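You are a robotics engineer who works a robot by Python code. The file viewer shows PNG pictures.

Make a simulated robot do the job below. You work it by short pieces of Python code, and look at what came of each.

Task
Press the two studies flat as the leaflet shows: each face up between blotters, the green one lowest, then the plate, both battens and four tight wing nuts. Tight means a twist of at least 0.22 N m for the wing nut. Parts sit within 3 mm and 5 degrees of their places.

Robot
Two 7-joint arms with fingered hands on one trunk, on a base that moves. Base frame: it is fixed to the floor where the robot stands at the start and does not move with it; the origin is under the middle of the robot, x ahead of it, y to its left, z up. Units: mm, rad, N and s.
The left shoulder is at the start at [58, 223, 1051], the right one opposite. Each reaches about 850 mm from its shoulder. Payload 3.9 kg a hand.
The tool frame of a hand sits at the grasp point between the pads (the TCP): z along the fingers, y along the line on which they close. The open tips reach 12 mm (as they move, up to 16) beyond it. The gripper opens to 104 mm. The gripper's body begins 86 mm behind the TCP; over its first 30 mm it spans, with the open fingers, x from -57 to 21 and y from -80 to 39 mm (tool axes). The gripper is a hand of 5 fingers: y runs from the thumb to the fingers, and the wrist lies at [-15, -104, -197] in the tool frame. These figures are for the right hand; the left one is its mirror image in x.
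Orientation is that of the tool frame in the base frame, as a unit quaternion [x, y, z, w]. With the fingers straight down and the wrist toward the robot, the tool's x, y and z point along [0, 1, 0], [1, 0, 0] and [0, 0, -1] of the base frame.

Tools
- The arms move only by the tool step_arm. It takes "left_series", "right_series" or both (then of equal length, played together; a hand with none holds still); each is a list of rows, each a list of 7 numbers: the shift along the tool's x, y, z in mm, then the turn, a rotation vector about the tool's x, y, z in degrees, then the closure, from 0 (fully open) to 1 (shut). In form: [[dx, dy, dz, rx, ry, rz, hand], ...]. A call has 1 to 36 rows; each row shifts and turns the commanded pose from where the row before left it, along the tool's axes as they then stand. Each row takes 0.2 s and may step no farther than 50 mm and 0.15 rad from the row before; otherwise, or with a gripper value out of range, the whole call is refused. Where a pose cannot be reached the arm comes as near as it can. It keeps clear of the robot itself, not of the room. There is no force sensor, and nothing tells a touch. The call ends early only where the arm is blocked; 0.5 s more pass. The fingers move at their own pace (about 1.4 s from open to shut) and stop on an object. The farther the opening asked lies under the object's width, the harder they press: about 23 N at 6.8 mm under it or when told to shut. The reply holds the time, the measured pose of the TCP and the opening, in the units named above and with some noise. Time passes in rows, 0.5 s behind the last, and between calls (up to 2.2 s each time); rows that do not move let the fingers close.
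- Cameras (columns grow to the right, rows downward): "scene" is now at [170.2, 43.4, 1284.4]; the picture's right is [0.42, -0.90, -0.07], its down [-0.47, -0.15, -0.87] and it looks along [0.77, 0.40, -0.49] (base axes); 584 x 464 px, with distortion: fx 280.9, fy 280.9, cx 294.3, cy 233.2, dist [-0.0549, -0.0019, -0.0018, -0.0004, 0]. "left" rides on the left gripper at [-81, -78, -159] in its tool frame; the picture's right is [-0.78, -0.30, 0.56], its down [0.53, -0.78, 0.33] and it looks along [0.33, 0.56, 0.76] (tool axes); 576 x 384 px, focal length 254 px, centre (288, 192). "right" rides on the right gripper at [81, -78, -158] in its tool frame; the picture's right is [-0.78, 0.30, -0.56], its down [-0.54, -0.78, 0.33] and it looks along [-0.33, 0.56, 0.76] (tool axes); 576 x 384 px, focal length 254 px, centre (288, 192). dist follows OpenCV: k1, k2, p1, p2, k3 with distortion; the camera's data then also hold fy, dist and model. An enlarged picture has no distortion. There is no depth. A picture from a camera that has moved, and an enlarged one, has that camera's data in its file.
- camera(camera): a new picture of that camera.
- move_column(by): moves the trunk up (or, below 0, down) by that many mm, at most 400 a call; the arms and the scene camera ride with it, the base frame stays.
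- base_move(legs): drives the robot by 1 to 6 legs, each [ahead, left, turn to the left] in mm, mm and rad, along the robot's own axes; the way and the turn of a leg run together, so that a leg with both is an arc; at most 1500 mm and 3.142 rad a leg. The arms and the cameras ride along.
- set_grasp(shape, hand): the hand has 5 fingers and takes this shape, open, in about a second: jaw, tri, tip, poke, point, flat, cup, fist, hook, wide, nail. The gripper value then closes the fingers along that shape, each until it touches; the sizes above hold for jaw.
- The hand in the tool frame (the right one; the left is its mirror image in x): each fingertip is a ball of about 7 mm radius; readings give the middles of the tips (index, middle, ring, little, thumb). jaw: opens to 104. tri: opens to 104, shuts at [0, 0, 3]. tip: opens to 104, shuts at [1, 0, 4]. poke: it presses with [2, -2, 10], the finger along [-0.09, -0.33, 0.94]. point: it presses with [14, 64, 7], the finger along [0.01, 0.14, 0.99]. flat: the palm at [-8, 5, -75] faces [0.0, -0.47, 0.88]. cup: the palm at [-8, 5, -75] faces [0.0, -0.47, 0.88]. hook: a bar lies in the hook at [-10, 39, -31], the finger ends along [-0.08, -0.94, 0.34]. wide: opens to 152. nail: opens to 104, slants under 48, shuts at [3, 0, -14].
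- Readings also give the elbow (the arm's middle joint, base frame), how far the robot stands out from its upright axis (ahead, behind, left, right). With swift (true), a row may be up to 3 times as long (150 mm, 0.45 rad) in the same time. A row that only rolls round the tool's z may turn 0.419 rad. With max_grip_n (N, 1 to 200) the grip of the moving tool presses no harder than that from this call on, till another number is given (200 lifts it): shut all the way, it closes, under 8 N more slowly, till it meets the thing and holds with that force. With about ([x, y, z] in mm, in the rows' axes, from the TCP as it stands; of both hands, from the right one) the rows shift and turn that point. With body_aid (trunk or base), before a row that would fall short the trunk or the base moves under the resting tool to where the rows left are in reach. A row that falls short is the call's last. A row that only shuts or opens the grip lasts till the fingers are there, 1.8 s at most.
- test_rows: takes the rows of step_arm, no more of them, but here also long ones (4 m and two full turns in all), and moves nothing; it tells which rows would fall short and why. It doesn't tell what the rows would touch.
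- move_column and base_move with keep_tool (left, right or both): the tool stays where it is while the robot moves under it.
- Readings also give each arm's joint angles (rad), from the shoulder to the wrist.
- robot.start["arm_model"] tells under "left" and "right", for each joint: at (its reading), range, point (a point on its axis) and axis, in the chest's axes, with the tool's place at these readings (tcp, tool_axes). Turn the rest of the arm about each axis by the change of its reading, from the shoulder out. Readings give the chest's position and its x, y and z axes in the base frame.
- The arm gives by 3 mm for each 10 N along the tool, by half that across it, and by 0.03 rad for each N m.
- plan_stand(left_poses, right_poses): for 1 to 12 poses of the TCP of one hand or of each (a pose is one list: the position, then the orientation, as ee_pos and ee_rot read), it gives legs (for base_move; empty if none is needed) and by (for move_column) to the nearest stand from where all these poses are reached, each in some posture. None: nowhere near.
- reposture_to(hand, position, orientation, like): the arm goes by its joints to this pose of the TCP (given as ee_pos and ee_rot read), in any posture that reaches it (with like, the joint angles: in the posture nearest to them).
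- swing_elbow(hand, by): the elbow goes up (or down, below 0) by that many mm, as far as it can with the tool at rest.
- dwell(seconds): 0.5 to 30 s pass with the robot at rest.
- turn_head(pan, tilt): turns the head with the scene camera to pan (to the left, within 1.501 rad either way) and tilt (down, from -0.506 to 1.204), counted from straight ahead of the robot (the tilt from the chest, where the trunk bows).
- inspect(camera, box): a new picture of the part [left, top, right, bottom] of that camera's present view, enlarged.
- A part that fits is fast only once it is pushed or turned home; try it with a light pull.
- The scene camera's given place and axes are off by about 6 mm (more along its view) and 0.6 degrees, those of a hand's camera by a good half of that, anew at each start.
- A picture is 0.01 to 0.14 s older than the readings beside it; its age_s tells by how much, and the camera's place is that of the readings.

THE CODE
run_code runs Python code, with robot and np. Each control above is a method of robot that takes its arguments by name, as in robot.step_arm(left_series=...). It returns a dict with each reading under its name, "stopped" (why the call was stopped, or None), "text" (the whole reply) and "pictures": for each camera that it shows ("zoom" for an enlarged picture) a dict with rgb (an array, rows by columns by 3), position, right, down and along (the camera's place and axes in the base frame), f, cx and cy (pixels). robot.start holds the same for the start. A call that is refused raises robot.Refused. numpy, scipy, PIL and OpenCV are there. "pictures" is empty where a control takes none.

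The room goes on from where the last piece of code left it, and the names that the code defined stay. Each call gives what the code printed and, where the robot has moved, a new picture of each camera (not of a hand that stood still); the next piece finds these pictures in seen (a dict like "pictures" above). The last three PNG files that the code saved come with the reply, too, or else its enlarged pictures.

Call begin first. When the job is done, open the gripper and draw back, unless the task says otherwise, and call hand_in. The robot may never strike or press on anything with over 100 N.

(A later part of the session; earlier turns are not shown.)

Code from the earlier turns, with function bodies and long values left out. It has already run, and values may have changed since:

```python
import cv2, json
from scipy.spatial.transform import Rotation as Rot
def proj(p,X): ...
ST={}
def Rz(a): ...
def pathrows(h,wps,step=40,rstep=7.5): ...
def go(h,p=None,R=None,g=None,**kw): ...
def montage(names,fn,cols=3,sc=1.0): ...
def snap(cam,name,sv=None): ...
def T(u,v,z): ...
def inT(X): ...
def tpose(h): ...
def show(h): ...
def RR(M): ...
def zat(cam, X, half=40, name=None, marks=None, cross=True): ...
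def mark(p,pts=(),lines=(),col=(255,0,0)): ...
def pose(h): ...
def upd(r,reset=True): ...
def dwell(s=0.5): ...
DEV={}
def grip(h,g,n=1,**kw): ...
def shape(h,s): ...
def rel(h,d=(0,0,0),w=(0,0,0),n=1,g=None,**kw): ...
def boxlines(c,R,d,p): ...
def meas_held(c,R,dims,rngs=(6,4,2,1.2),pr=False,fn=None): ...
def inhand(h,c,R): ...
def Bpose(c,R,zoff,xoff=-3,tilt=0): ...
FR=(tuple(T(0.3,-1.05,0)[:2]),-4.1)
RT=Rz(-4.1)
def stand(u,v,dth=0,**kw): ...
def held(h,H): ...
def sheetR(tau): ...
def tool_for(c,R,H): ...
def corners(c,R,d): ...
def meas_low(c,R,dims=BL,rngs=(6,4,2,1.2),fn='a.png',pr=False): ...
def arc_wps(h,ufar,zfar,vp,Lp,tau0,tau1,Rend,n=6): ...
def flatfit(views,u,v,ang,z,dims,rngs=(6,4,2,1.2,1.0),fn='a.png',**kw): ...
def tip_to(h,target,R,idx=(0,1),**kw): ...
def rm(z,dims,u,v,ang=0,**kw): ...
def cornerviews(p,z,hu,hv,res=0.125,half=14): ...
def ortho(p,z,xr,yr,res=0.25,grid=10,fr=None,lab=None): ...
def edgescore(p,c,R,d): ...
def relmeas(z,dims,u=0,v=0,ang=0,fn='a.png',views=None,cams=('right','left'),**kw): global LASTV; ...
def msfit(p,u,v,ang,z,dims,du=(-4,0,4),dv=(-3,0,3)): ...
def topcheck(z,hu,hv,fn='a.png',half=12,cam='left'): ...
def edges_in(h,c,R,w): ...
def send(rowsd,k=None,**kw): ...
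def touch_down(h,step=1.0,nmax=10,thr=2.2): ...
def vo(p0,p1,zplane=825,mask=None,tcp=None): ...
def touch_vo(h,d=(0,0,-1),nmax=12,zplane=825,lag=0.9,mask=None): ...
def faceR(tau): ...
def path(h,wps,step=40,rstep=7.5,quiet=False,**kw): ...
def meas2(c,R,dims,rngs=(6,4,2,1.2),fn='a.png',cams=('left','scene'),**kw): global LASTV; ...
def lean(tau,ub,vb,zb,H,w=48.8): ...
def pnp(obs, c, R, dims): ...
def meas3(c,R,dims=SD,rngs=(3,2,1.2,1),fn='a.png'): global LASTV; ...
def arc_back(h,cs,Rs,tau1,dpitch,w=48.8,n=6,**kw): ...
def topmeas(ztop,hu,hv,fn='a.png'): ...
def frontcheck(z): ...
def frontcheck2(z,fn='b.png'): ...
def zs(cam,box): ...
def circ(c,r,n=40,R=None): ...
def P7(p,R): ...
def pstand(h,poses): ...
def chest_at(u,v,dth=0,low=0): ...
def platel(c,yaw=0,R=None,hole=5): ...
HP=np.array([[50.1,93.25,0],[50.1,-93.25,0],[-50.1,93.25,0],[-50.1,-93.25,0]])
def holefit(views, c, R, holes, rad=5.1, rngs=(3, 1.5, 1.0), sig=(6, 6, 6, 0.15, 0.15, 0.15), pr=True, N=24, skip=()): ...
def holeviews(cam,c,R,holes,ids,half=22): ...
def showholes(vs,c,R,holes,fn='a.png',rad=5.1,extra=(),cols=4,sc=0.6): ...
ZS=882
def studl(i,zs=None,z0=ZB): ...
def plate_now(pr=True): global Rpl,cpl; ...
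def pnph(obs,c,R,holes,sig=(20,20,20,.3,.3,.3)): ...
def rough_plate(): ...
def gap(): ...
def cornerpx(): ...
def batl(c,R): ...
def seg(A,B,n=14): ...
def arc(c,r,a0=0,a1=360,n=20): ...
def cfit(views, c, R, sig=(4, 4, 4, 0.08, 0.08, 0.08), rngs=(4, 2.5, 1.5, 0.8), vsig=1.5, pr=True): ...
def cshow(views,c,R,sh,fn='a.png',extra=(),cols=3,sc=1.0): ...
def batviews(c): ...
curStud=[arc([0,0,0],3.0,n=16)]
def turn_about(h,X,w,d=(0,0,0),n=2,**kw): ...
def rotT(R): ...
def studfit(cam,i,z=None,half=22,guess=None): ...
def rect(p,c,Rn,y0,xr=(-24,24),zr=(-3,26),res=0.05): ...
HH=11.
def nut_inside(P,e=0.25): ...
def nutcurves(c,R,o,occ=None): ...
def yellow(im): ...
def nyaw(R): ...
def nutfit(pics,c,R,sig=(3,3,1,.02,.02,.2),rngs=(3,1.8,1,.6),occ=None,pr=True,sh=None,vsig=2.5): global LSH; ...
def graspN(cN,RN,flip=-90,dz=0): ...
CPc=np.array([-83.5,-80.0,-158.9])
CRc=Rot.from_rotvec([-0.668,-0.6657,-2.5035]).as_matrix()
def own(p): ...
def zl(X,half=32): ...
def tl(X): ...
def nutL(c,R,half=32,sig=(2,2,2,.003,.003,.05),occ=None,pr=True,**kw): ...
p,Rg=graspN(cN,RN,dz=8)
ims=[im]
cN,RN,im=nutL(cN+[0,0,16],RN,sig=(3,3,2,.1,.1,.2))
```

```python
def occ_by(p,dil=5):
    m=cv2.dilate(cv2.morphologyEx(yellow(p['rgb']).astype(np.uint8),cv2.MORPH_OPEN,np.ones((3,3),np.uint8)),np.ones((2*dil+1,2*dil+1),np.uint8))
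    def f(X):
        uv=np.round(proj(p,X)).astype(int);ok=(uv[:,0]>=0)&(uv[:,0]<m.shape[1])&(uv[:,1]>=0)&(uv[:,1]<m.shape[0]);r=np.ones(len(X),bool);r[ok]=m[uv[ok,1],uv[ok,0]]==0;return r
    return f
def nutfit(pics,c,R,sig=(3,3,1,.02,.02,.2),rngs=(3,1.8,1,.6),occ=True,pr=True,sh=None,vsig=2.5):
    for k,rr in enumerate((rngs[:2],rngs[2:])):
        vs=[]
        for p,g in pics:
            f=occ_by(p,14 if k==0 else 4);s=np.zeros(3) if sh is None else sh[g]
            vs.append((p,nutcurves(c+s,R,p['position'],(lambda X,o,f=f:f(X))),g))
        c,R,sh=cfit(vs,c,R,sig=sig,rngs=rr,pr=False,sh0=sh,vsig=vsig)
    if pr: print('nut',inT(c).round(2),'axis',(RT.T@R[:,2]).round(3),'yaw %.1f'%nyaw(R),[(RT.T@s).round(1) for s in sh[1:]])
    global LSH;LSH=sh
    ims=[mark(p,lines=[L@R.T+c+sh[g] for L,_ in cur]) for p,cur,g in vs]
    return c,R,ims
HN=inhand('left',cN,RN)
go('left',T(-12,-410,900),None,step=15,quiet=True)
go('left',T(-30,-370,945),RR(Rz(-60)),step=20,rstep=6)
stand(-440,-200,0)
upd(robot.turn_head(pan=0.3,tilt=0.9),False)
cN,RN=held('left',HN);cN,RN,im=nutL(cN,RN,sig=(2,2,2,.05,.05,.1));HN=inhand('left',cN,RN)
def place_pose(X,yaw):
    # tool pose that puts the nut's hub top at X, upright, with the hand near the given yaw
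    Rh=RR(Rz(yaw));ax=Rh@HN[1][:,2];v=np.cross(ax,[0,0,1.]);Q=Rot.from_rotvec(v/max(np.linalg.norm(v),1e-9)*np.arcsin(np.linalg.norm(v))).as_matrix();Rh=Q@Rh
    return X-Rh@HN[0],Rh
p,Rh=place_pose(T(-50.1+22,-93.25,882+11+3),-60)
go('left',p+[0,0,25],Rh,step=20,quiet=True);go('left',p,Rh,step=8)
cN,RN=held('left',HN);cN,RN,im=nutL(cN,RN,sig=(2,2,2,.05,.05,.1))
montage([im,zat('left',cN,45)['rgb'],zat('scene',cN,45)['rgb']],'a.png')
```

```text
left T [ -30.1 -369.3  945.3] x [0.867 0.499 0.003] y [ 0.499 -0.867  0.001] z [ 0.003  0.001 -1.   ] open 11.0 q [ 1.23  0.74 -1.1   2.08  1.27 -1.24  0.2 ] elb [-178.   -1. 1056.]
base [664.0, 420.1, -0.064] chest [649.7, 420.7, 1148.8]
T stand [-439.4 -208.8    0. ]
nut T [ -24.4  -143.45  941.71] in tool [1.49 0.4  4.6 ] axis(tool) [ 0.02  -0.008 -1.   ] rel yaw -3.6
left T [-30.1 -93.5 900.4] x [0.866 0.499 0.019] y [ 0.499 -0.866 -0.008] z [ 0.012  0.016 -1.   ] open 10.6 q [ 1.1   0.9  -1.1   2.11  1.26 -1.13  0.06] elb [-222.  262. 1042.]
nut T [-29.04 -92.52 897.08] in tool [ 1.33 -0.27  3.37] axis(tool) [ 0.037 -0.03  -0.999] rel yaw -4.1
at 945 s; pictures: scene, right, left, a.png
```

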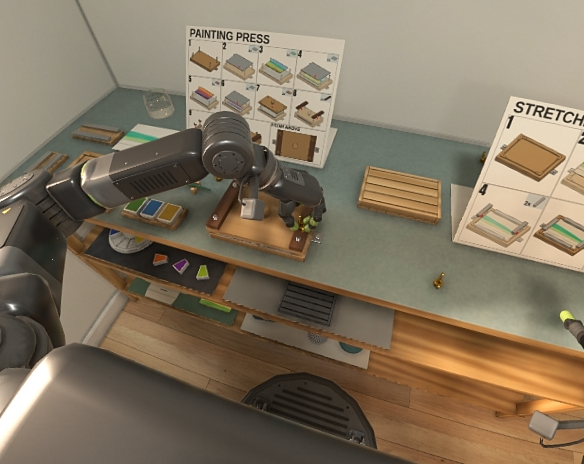

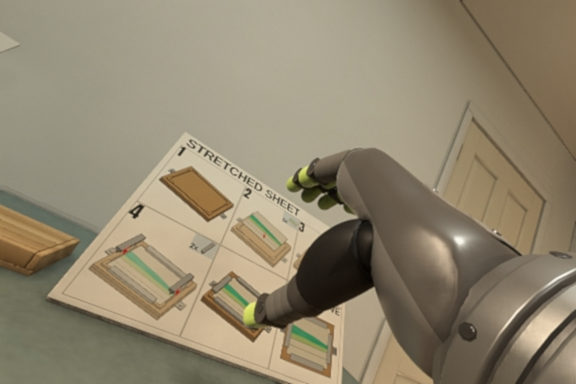

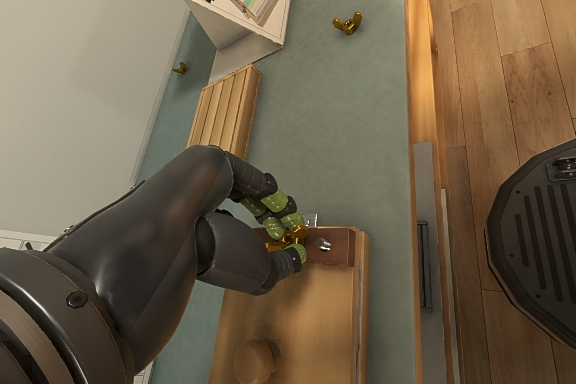

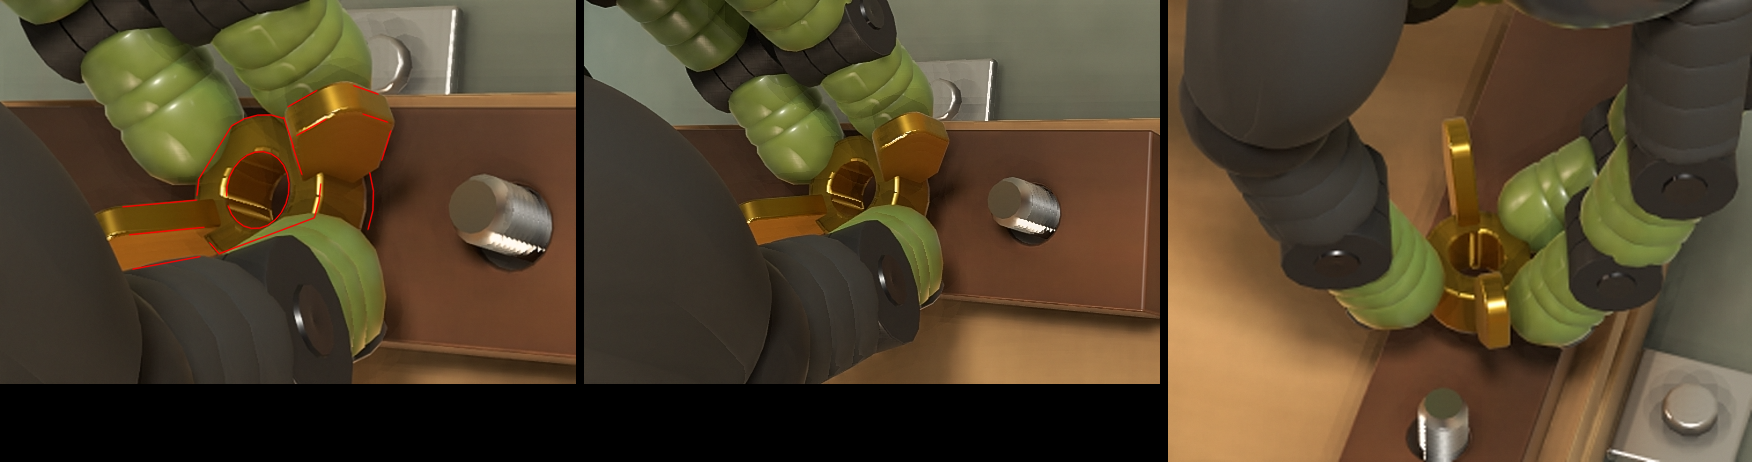

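```python
def shifted(p,d):
    q=dict(p);q['position']=p['position']+d;return q
def anchor(cam,i,half=20):
    X=T(*HP[i][:2],ZS);p=zat(cam,X-[0,0,3],half)
    if cam=='left': p=own(p)
    sv=[(p,curStud,0)];c,_,_=cfit(sv,X,RT,sig=(3,3,.01,1e-4,1e-4,1e-4),rngs=(2.8,1.6,.8,.5),pr=False)
    return X-c,mark(p,lines=[circ(c,3),circ(c-[0,0,2.5],4)])
def nut2cam(c,R,dl,ds,sig=(3,3,3,.06,.06,.15),pr=True):
    pl=shifted(zl(c-dl,28),dl);ps=shifted(zat('scene',c-ds,28),ds)
    c,R,ims=nutfit([(pl,0),(ps,0)],c,R,sig=sig,pr=pr)
    return c,R,ims
dl,i1=anchor('left',3);ds,i2=anchor('scene',3);print('dl',RT.T@dl,'ds',RT.T@ds)
c,R,ims=nut2cam(cN+dl,RN,dl,ds);print('in tool',tl(c-dl).round(2),'bottom',inT(c-R[:,2]*HH).round(2))
montage([i1,i2]+ims,'a.png',cols=2)
```

```text
dl [-2.058  0.493 -0.   ] ds [-0.427  1.507  0.   ]
nut [-29.55 -92.37 894.78] axis [-0.013  0.017  1.   ] yaw 26.7 []
in tool [2.46 0.82 5.68] bottom [-29.4  -92.55 883.79]
at 945 s; pictures: a.png
```

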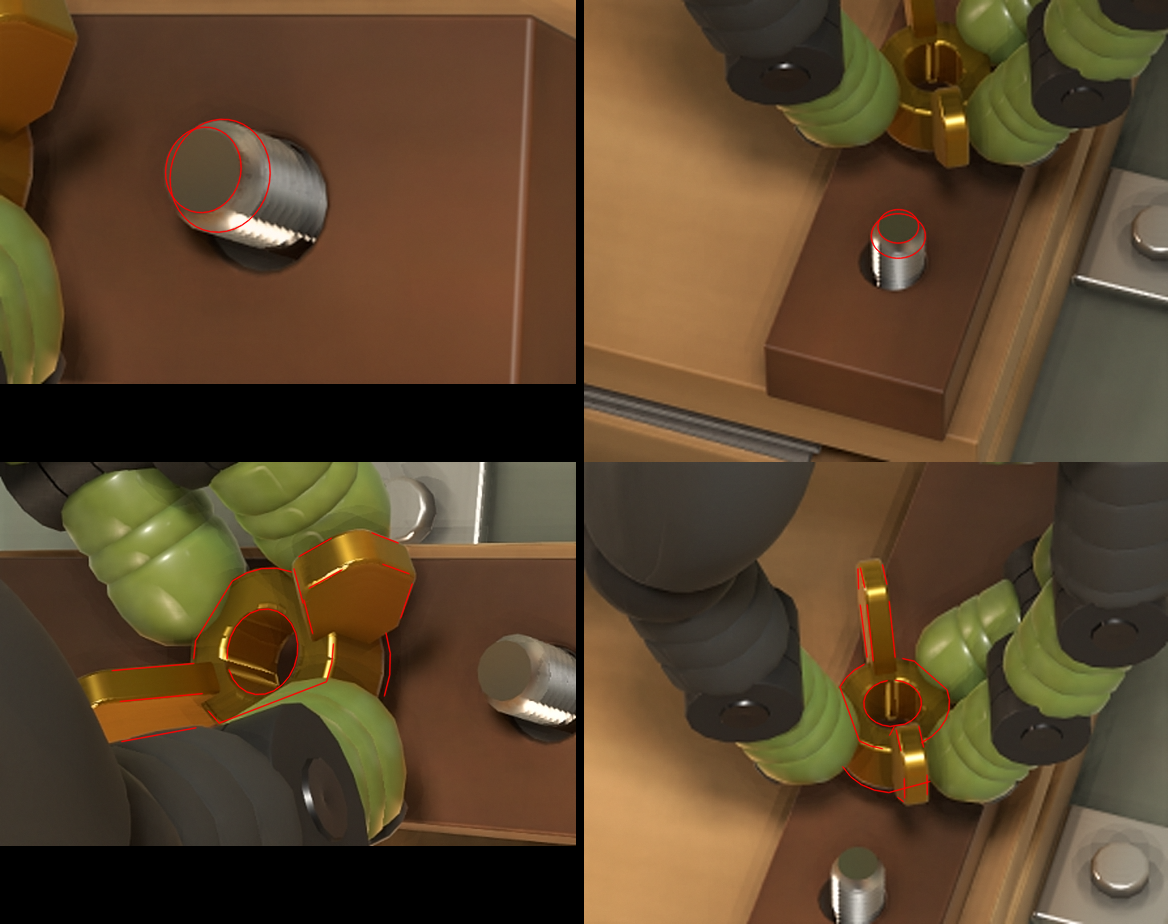

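```python
cN,RN=c,R
PS0=shifted(snap('scene','_s'),ds)
def zs_fixed(X,half=28):
    p=zat('scene',X-ds,half);q=dict(p)
    for k in('position','right','down','along'): q[k]=PS0[k]
    return q
def nut2(c,R,sig=(3,3,3,.06,.06,.15),pr=True):
    c,R,ims=nutfit([(shifted(zl(c-dl,28),dl),0),(zs_fixed(c),0)],c,R,sig=sig,pr=False)
    if pr: print('top',inT(c).round(2),'bottom',inT(c-R[:,2]*HH).round(2),'axis',(RT.T@R[:,2]).round(3),'yaw %.1f'%nyaw(R),'in tool',tl(c-dl).round(2),'tcp',tpose('left')[0].round(1),'DEV',DEV['left'][0].round(1))
    return c,R,ims
S=T(*HP[3][:2],ZS);bot=cN-RN[:,2]*HH;d=RT.T@(S-bot)
rel('left',(0,0,1.5),k=0);rel('left',(d[0],d[1],0),n=3,k=0)
cN=cN+RT@np.array([d[0],d[1],1.5]);cN,RN,ims=nut2(cN,RN)
montage(ims,'a.png',cols=2)
```

```text
top [-49.95 -92.76 895.2 ] bottom [-48.99 -93.12 884.24] axis [-0.087  0.033  0.996] yaw 26.0 in tool [2.85 0.71 6.78] tcp [-50.8 -94.2 901.9] DEV [-1.4  1.6 -0.7]
at 947 s; pictures: scene, left, a.png
```

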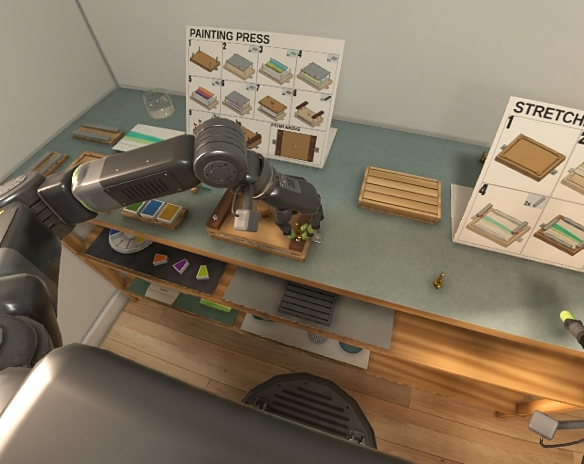

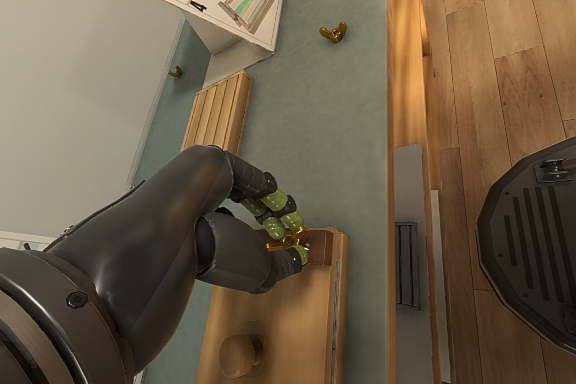

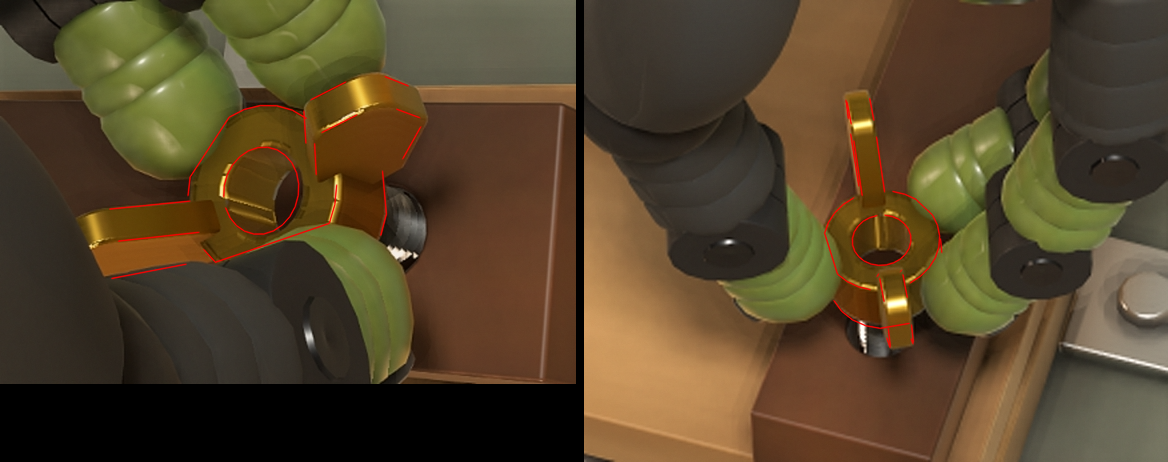

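```python
rel('left',(-1.0,-0.1,-1.2),k=0);rel('left',(0,0,-3.3),n=2,k=0)
cN=cN+RT@np.array([-1,0,-4.3]);cN,RN,ims=nut2(cN,RN)
montage(ims+[zl(cN-dl,28)['rgb'],zs_fixed(cN)['rgb']],'a.png',cols=2)
```

```text
top [-48.72 -93.26 887.75] bottom [-47.63 -93.43 876.8 ] axis [-0.098  0.015  0.995] yaw 25.9 in tool [4.53 2.2  9.75] tcp [-51.8 -94.3 897.4] DEV [-1.2  0.4  0.4]
at 948 s; pictures: scene, left, a.png
```

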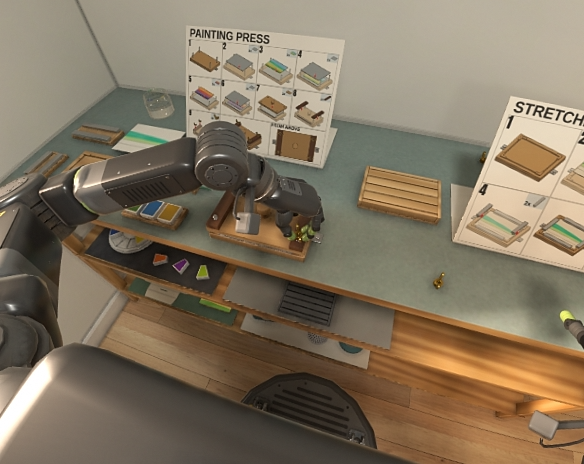

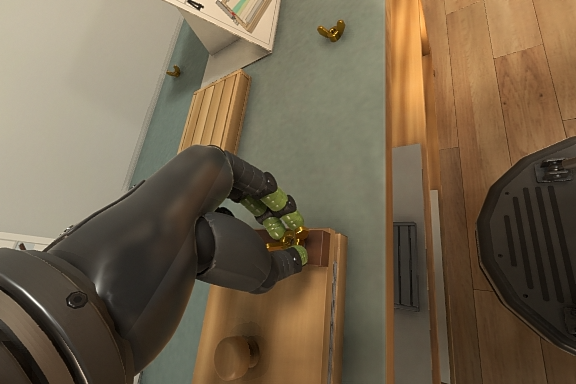

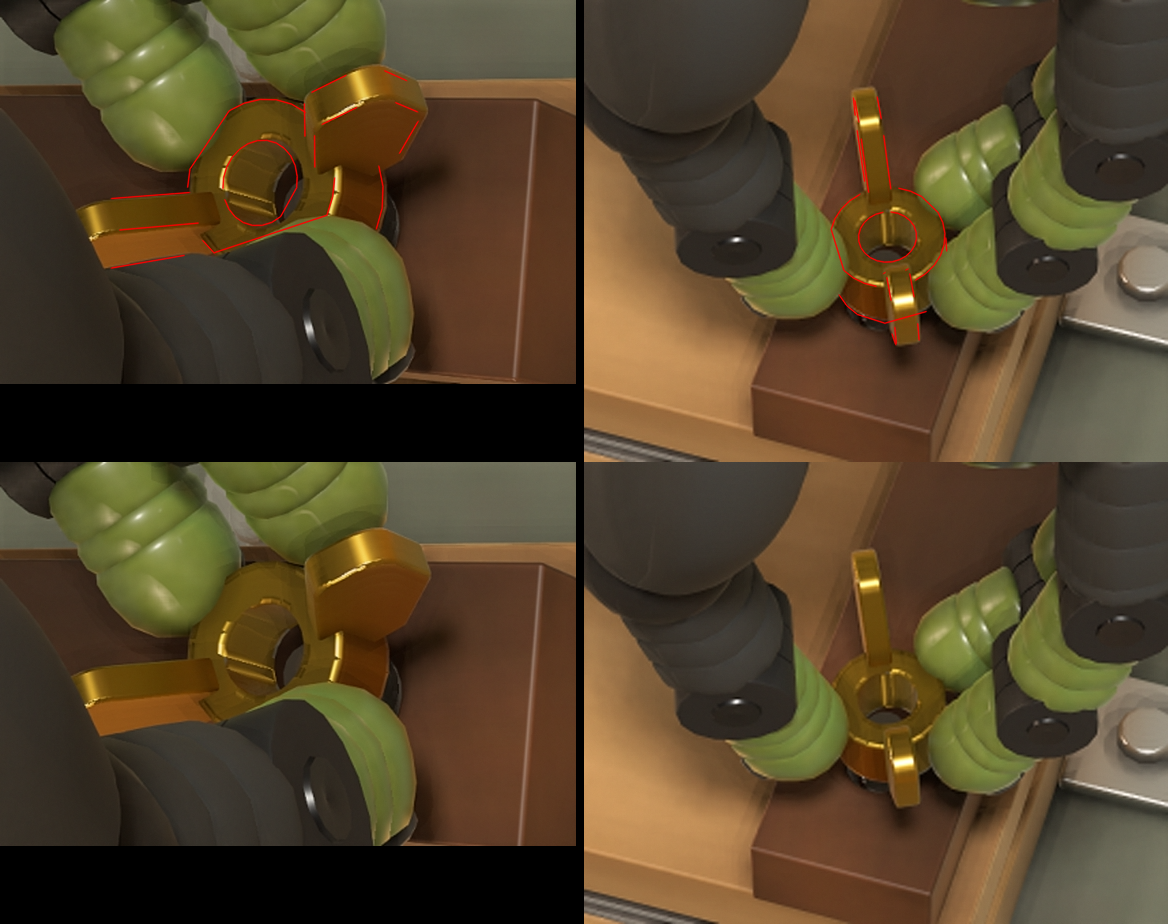

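```python
def nutray(c,R,z=5.0,pr=True):
    # left camera only; the depth is held at tool z
    c,R,ims=nutfit([(zl(c,28),0)],c,R,sig=(2,2,2,.05,.05,.1),pr=False)
    t=tl(c);t=CPc+(t-CPc)*(z-CPc[2])/(t[2]-CPc[2]);P,Rh=pose('left')
    if pr: print('ray at z=5',t[:2].round(2),'fit z %.1f'%tl(c)[2],'axis T',(RT.T@R[:,2]).round(3),'rel yaw %.1f'%((nyaw(R)-nyaw(Rh)+90)%180-90),'tcp',tpose('left')[0].round(1),'DEV',DEV['left'][0].round(1))
    return P+Rh@t,R,ims[0]
P,Rh=pose('left');cN=P+Rh@np.array([2.0,-0.17,5]);HN=inhand('left',cN,RN)
turn_about('left',cN-RN[:,2]*HH,(0.9,5,0))
cN,RN=held('left',HN);cN,RN,im=nutray(cN,RN);ims=[im,zat('scene',S+[0,0,5],25)['rgb']]
for i in range(2):
    rel('left',(0,0,-1.0),k=0);cN,RN,im=nutray(cN-[0,0,1],RN);ims+=[im,zat('scene',S+[0,0,5],25)['rgb']]
montage(ims[0::2]+ims[1::2],'a.png',cols=3)
```

```text
ray at z=5 [ 1.72 -0.3 ] fit z 5.2 axis T [0.012 0.02  1.   ] rel yaw -4.7 tcp [-50.4 -94.5 897.6] DEV [-1.2  0.1 -0.9]
ray at z=5 [ 1.72 -0.28] fit z 5.1 axis T [0.01  0.024 1.   ] rel yaw -4.7 tcp [-50.4 -94.5 896.6] DEV [-0.   1.6 -0.6]
ray at z=5 [ 1.7  -0.33] fit z 4.0 axis T [0.019 0.022 1.   ] rel yaw -4.9 tcp [-50.4 -94.5 895.6] DEV [0.1 1.7 0.3]
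at 950 s; pictures: scene, left, a.png
```

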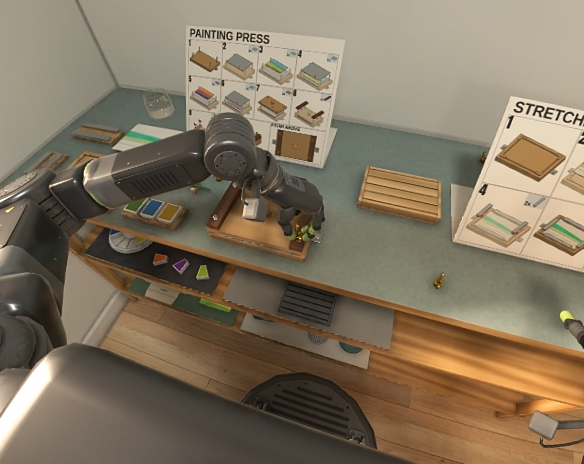

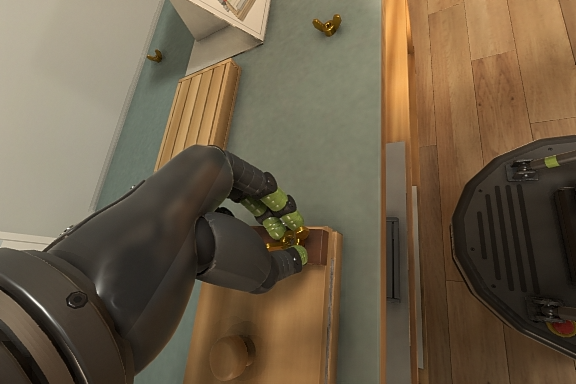

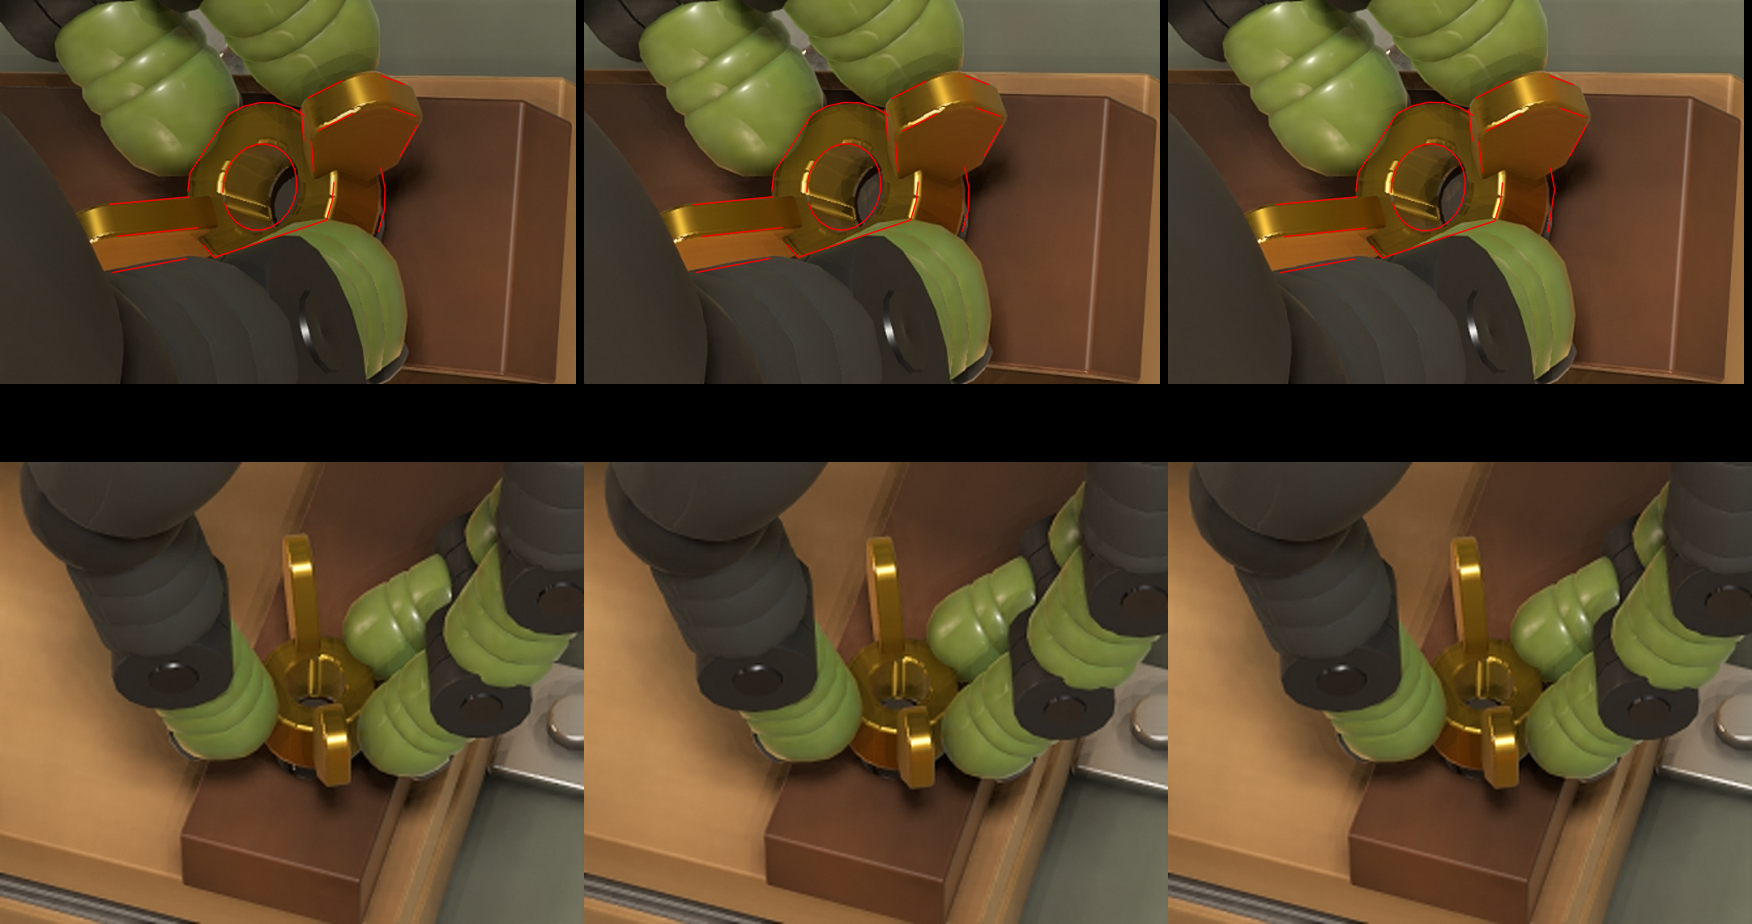

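```python
def rollwps(h,X,dyaw,dz=0,step=7.5):
    p,R=pose(h);n=int(np.ceil(abs(dyaw)/step));return [(X+Rz(dyaw*k/n)@(p-X)+np.array([0,0,dz*k/n]),Rz(dyaw*k/n)@R) for k in range(1,n+1)]
print(ST["left joints allow a turn about the tool's z of"])
for dy in(-100,-130):
    r=robot.test_rows(left_series=pathrows('left',rollwps('left',cN,dy),40,8)[0]);print(dy,r['text'][:300])
```

```text
[3.316, -2.967]
-100 every row is in reach
left fingertips at the last pose, as now bent (base frame): [[1047.0, 515.0, 892.0], [1050.0, 497.0, 891.0], [1071.0, 483.0, 951.0], [1074.0, 472.0, 957.0], [1073.0, 513.0, 894.0]]
-130 every row is in reach
left fingertips at the last pose, as now bent (base frame): [[1052.0, 521.0, 892.0], [1046.0, 504.0, 891.0], [1057.0, 482.0, 951.0], [1055.0, 471.0, 957.0], [1074.0, 506.0, 894.0]]
at 950 s; pictures: scene
```

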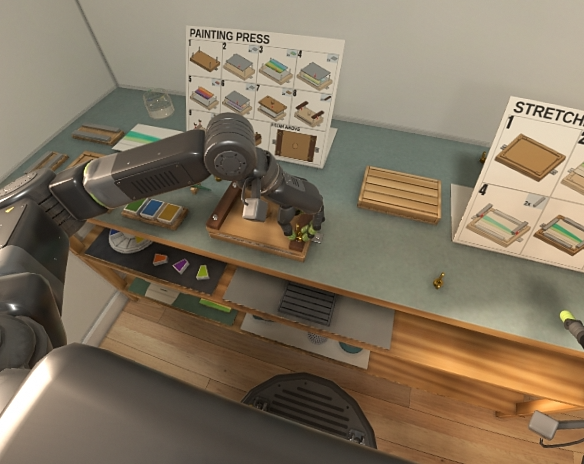

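```python
HN=inhand('left',cN,RN);AX=cN.copy();ims=[]
for k in range(3):
    path('left',rollwps('left',AX,-45,-0.15),rstep=8,k=0,quiet=True)
    cN,RN=held('left',HN);cN,RN,im=nutray(cN,RN);ims+=[im,zat('scene',S+[0,0,5],25)['rgb']]
    if RN[2,2]<0.99: break
show('left');print(ST["left joints allow a turn about the tool's z of"])
montage(ims[0::2]+ims[1::2],'a.png',cols=len(ims)//2)
```

```text
ray at z=5 [ 1.21 -0.35] fit z 5.5 axis T [-0.021  0.033  0.999] rel yaw -4.6 tcp [-51.  -93.5 895.4] DEV [-1.8  0.2  1.1]
ray at z=5 [ 0.22 -1.22] fit z 5.9 axis T [ 0.032 -0.078  0.996] rel yaw 3.5 tcp [-50.8 -92.3 895.3] DEV [ 0.3 -2.4  1.3]
ray at z=5 [ 0.18 -0.44] fit z 7.1 axis T [ 0.001 -0.043  0.999] rel yaw 4.3 tcp [-49.7 -91.7 895.1] DEV [-1.4  0.1  0.8]
left T [-49.7 -91.7 895.1] x [-0.258 -0.965 -0.049] y [-0.963  0.261 -0.065] z [ 0.076  0.03  -0.997] open 11.5 q [ 1.6   0.41 -1.67  1.57  1.97 -1.85 -2.18] elb [-108.  130. 1131.]
[1.047, -4.712]
at 955 s; pictures: scene, left, a.png
```

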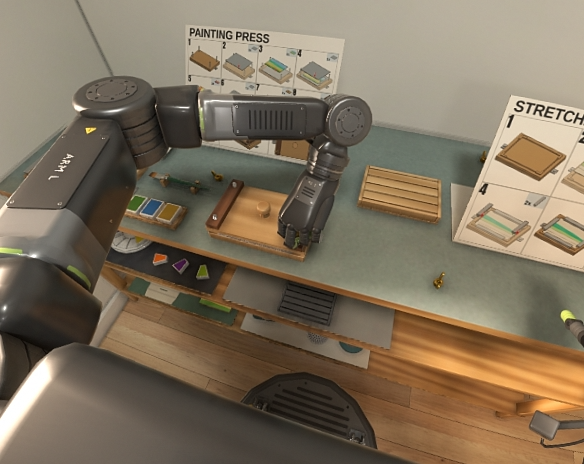

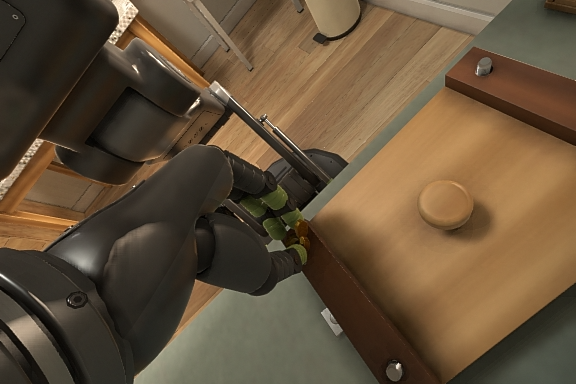

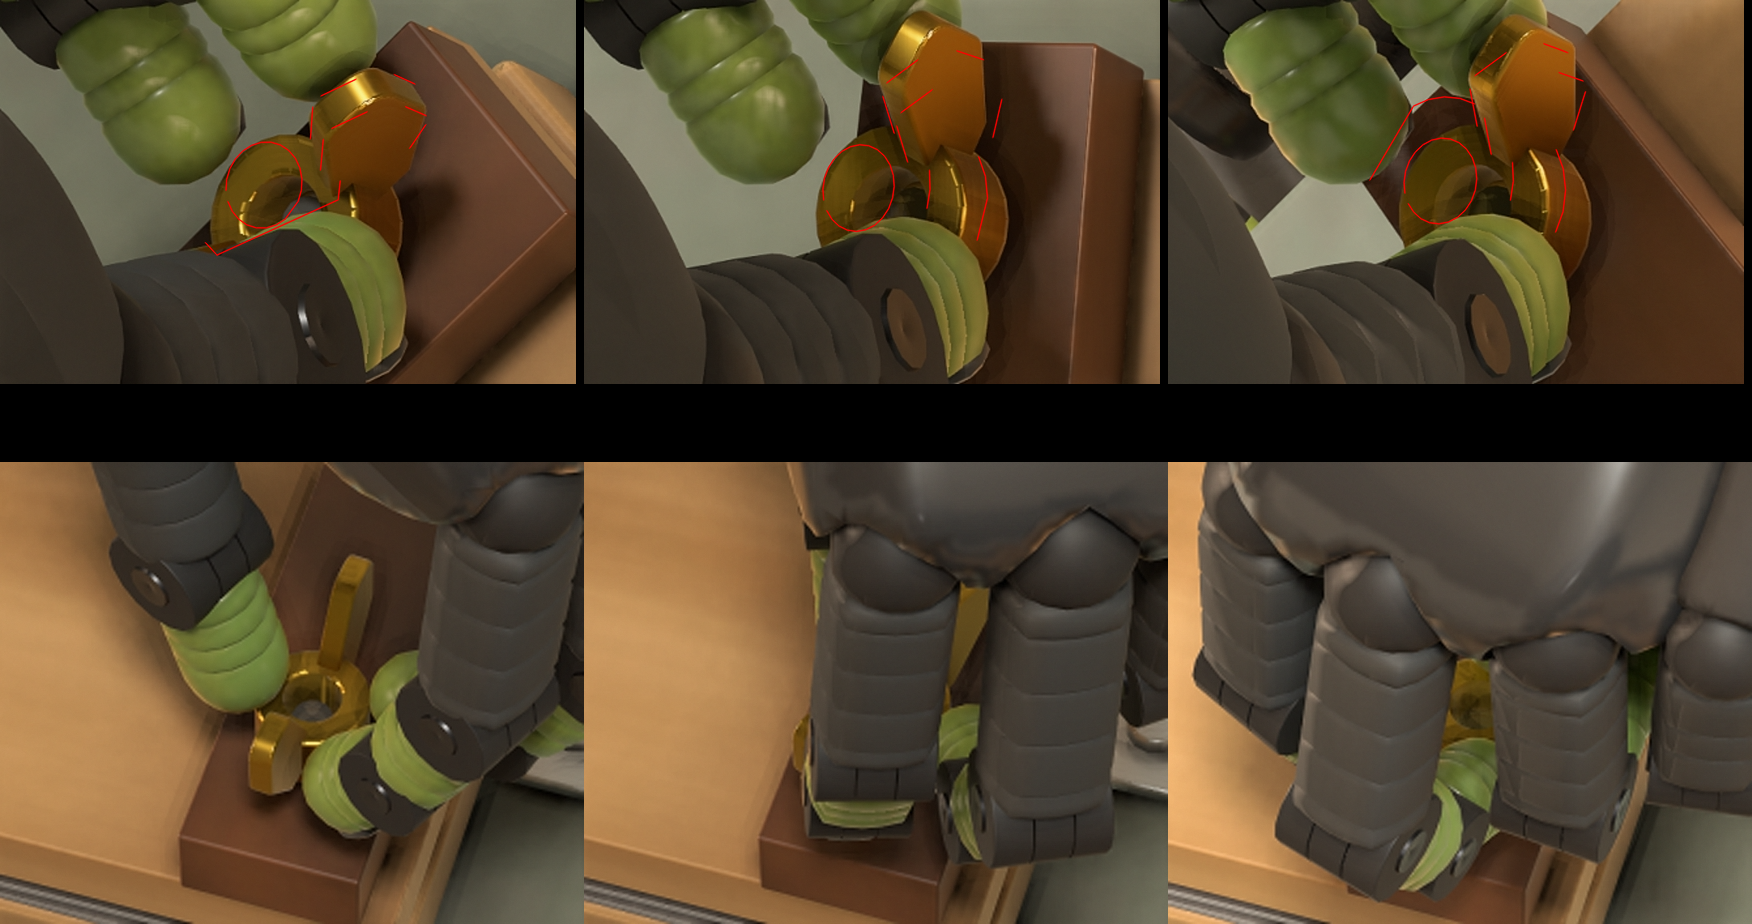

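```python
grip('left',0.74)
rel('left',(0,0,35),n=3,k=0)
go('left',T(-30,-110,935),RR(Rz(-70)),rstep=8,step=20)
a=zl(S+[0,0,3],32);b=zat('scene',S+[0,0,3],32)
montage([a['rgb'],b['rgb'],ortho(a,890,(-80,-20),(-123,-63),.13,5,FR,lab=10)],'a.png',cols=3)
```

```text
left T [ -31.  -110.6  935.1] x [0.939 0.343 0.003] y [ 0.343 -0.939 -0.001] z [ 0.002  0.002 -1.   ] open 27.5 q [ 1.9   0.86 -1.96  2.04  1.72 -0.7  -0.12] elb [-196.  251. 1204.]
at 961 s; pictures: scene, left, a.png
```

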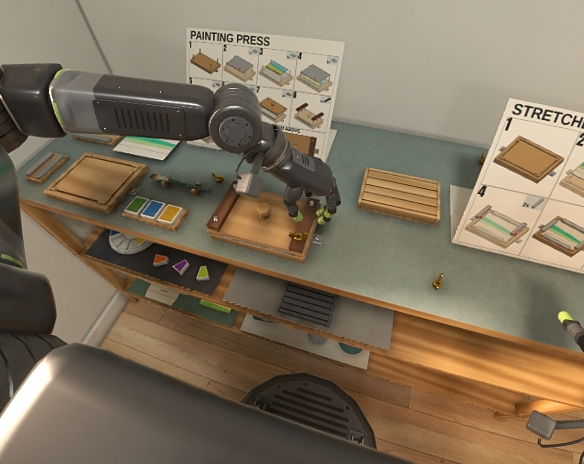

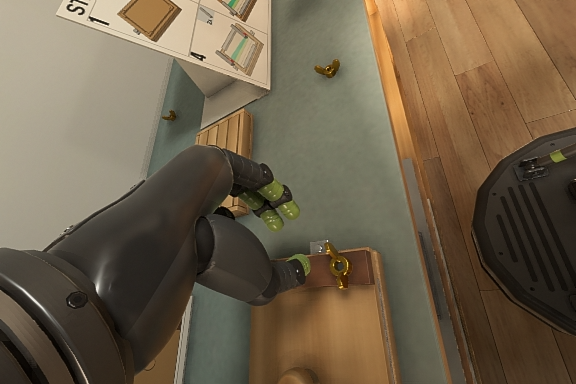

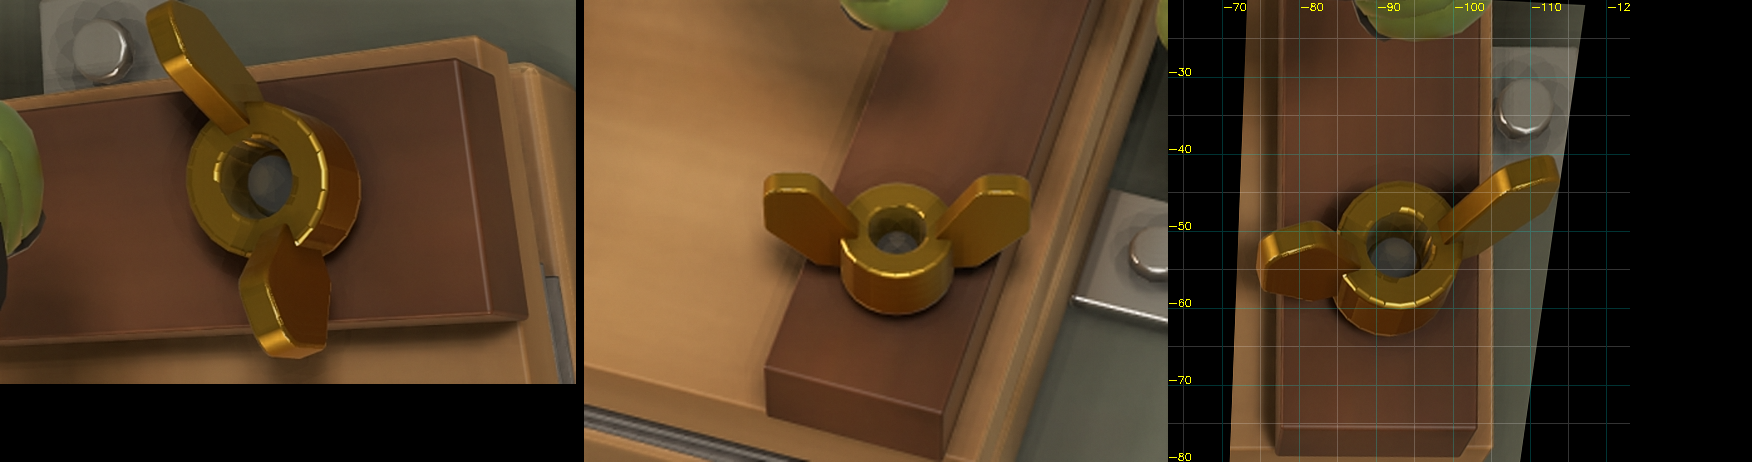

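```python
def nutS(i,yaw0,z0,cams=('left','scene'),pr=True,half=30):
    # upright nut near stud i: each camera has its own shift; returns yaw and overlays
    X=T(*HP[i][:2],z0);pics=[]
    for g,cam in enumerate(cams): pics.append((zl(X,half) if cam=='left' else zat(cam,X,half),g))
    return nutfit(pics,X,RT@Rz(yaw0),sig=(2,2,1.5,.02,.02,.15),pr=pr)
c,R,ims=nutS(3,-75,886.4)
go('left',T(-30,-110,945),None,quiet=True)
shape('left','tip');grip('left',0.78);dwell(0.5);print(ST['left_opening'],ST['left_fingertips'])
montage(ims+[zl(pose('left')[0],45)['rgb'],zat('scene',pose('left')[0]+[0,0,20],60)['rgb']],'a.png',cols=2)
```

```text
nut [-49.66 -93.69 885.23] axis [-0.004  0.01   1.   ] yaw -74.3 [array([ 1.8, -0.4, -1.1])]
23.4 [[0.0, 18.4, 4.8], [8.9, -4.2, -47.0], [25.2, -6.6, -54.8], [36.5, -7.8, -62.4], [0.4, -19.4, 2.7]]
at 965 s; pictures: scene, left, a.png
```

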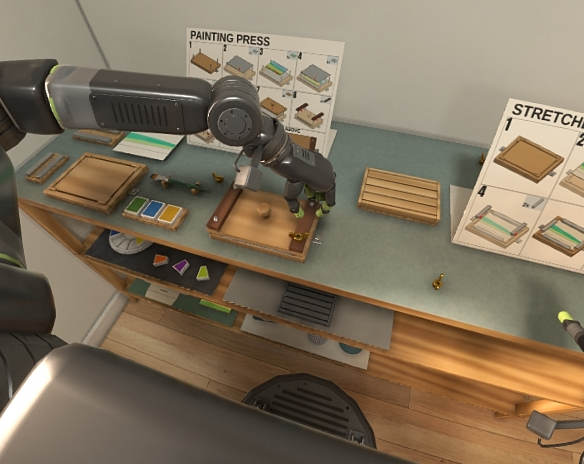

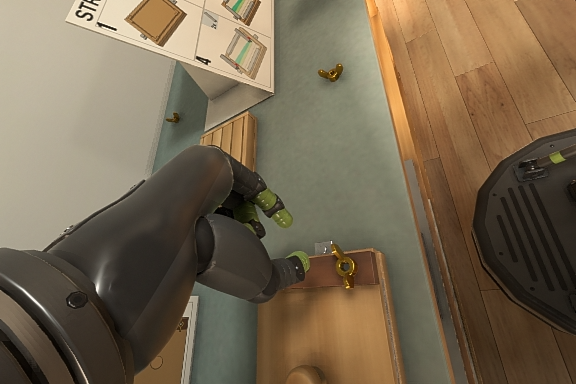

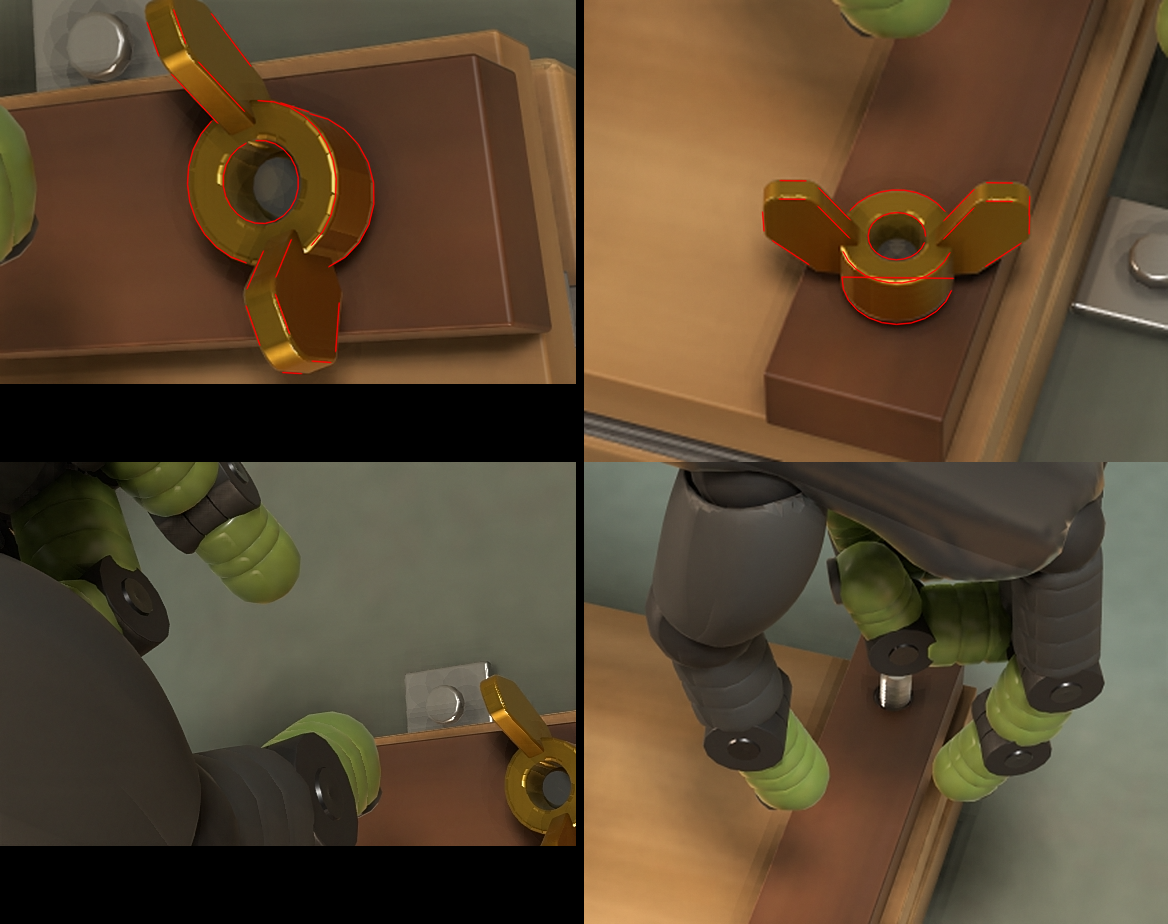

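```python
phi=-74.3;i=3
def Rt(psi): return RR(Rz(psi))
def psi_now(): return nyaw(pose('left')[1])-90
cN=c.copy();cN[2]=886.0;RN=RT@Rz(phi)
psi=phi+50
go('left',cN+[0,0,35],Rt(psi),0.81,step=15,rstep=8,k=0)
cN,RN,im=nutL(cN,RN,sig=(2,2,.3,.01,.01,.1));ims=[im]
go('left',cN+[0,0,7]+Rt(psi)[:,1]*0.4,Rt(psi),step=7,k=0)
cN,RN,im=nutL(cN,RN,sig=(2,2,.3,.01,.01,.1));ims+=[im,zat('scene',cN,35)['rgb']];print(ST['left_fingertips'],ST["left joints allow a turn about the tool's z of"])
montage(ims,'a.png')
```

```text
left T [-49.7 -93.7 921. ] x [0.412 0.911 0.   ] y [ 0.911 -0.412  0.   ] z [-0. -0. -1.] open 18.9 q [ 1.91  0.85 -1.98  2.35  0.92 -1.03  1.29] elb [-193.  251. 1200.]
nut T [-49.72 -93.21 885.9 ] in tool [ 0.41 -0.25 35.1 ] axis(tool) [-0.001 -0.012 -1.   ] rel yaw 40.4
left T [-49.4 -93.4 892.9] x [0.412 0.911 0.   ] y [ 0.911 -0.412  0.   ] z [-0. -0. -1.] open 18.9 q [ 1.84  0.84 -2.03  2.33  0.81 -1.01  1.33] elb [-187.  249. 1184.]
nut T [-48.95 -93.8  885.79] in tool [-0.22  0.54  7.11] axis(tool) [ 0.009 -0.012 -1.   ] rel yaw 39.3
[[0.0, 15.5, 4.6], [8.9, -4.2, -47.0], [24.9, -6.9, -55.9], [36.5, -7.8, -62.4], [-0.1, -17.4, 4.2]] [0.524, -1.745]
at 968 s; pictures: scene, left, a.png
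```

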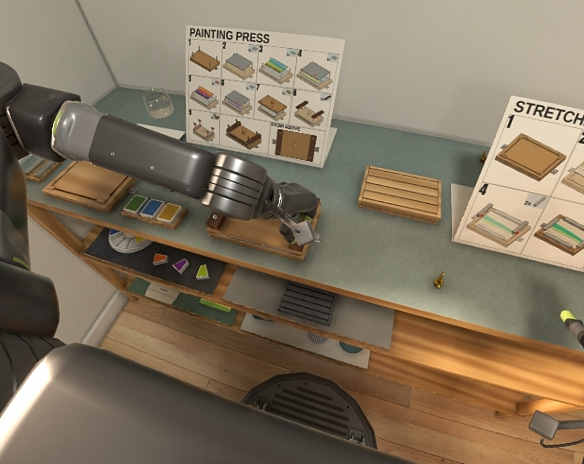

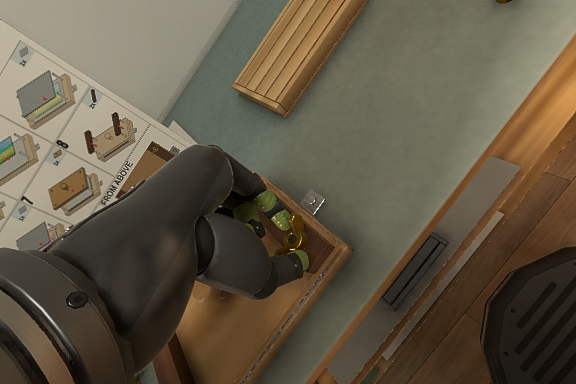

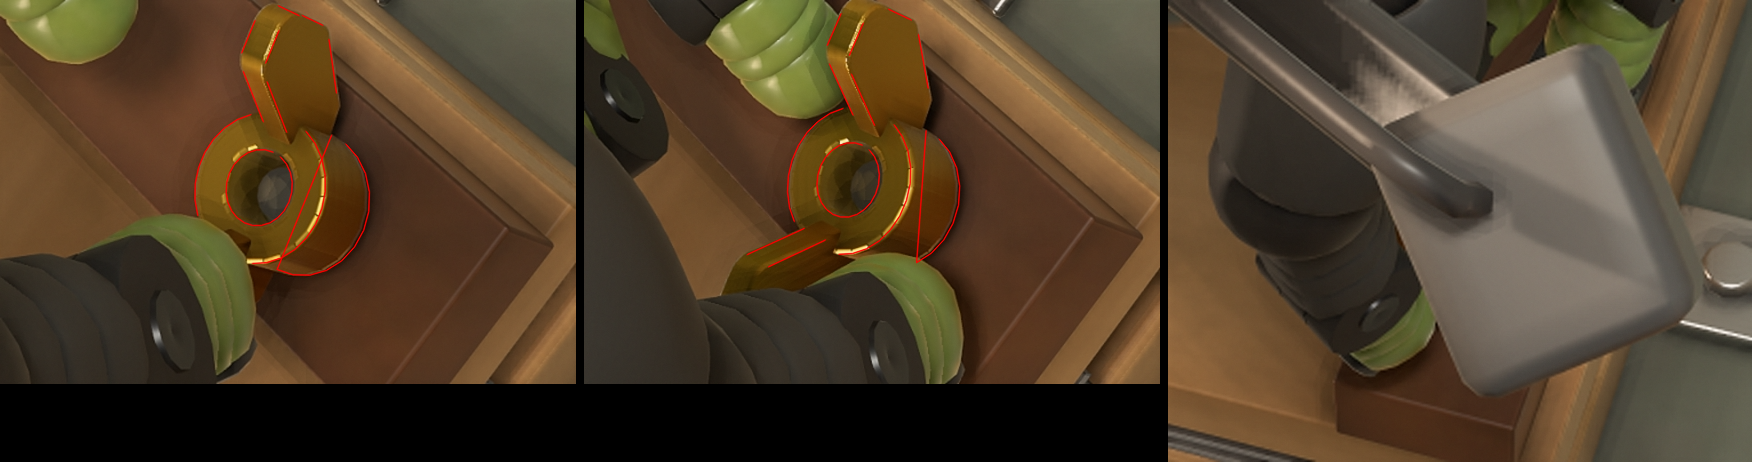

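```python
AX=cN.copy()
for dy in(-60,-120,-165):
    r=robot.test_rows(left_series=pathrows('left',rollwps('left',AX,dy),40,8)[0]);print(dy,r['text'][:300])
```

```text
-60 every row is in reach
left fingertips at the last pose, as now bent (base frame): [[1063.0, 492.0, 890.0], [1071.0, 513.0, 941.0], [1087.0, 516.0, 950.0], [1098.0, 517.0, 956.0], [1062.0, 526.0, 891.0]]
-120 every row is in reach
left fingertips at the last pose, as now bent (base frame): [[1049.0, 500.0, 890.0], [1071.0, 502.0, 941.0], [1082.0, 490.0, 950.0], [1089.0, 482.0, 956.0], [1078.0, 517.0, 891.0]]
-165 every row is in reach
left fingertips at the last pose, as now bent (base frame): [[1047.0, 511.0, 890.0], [1065.0, 498.0, 941.0], [1064.0, 481.0, 950.0], [1063.0, 471.0, 956.0], [1081.0, 503.0, 891.0]]
at 968 s; pictures: scene
```

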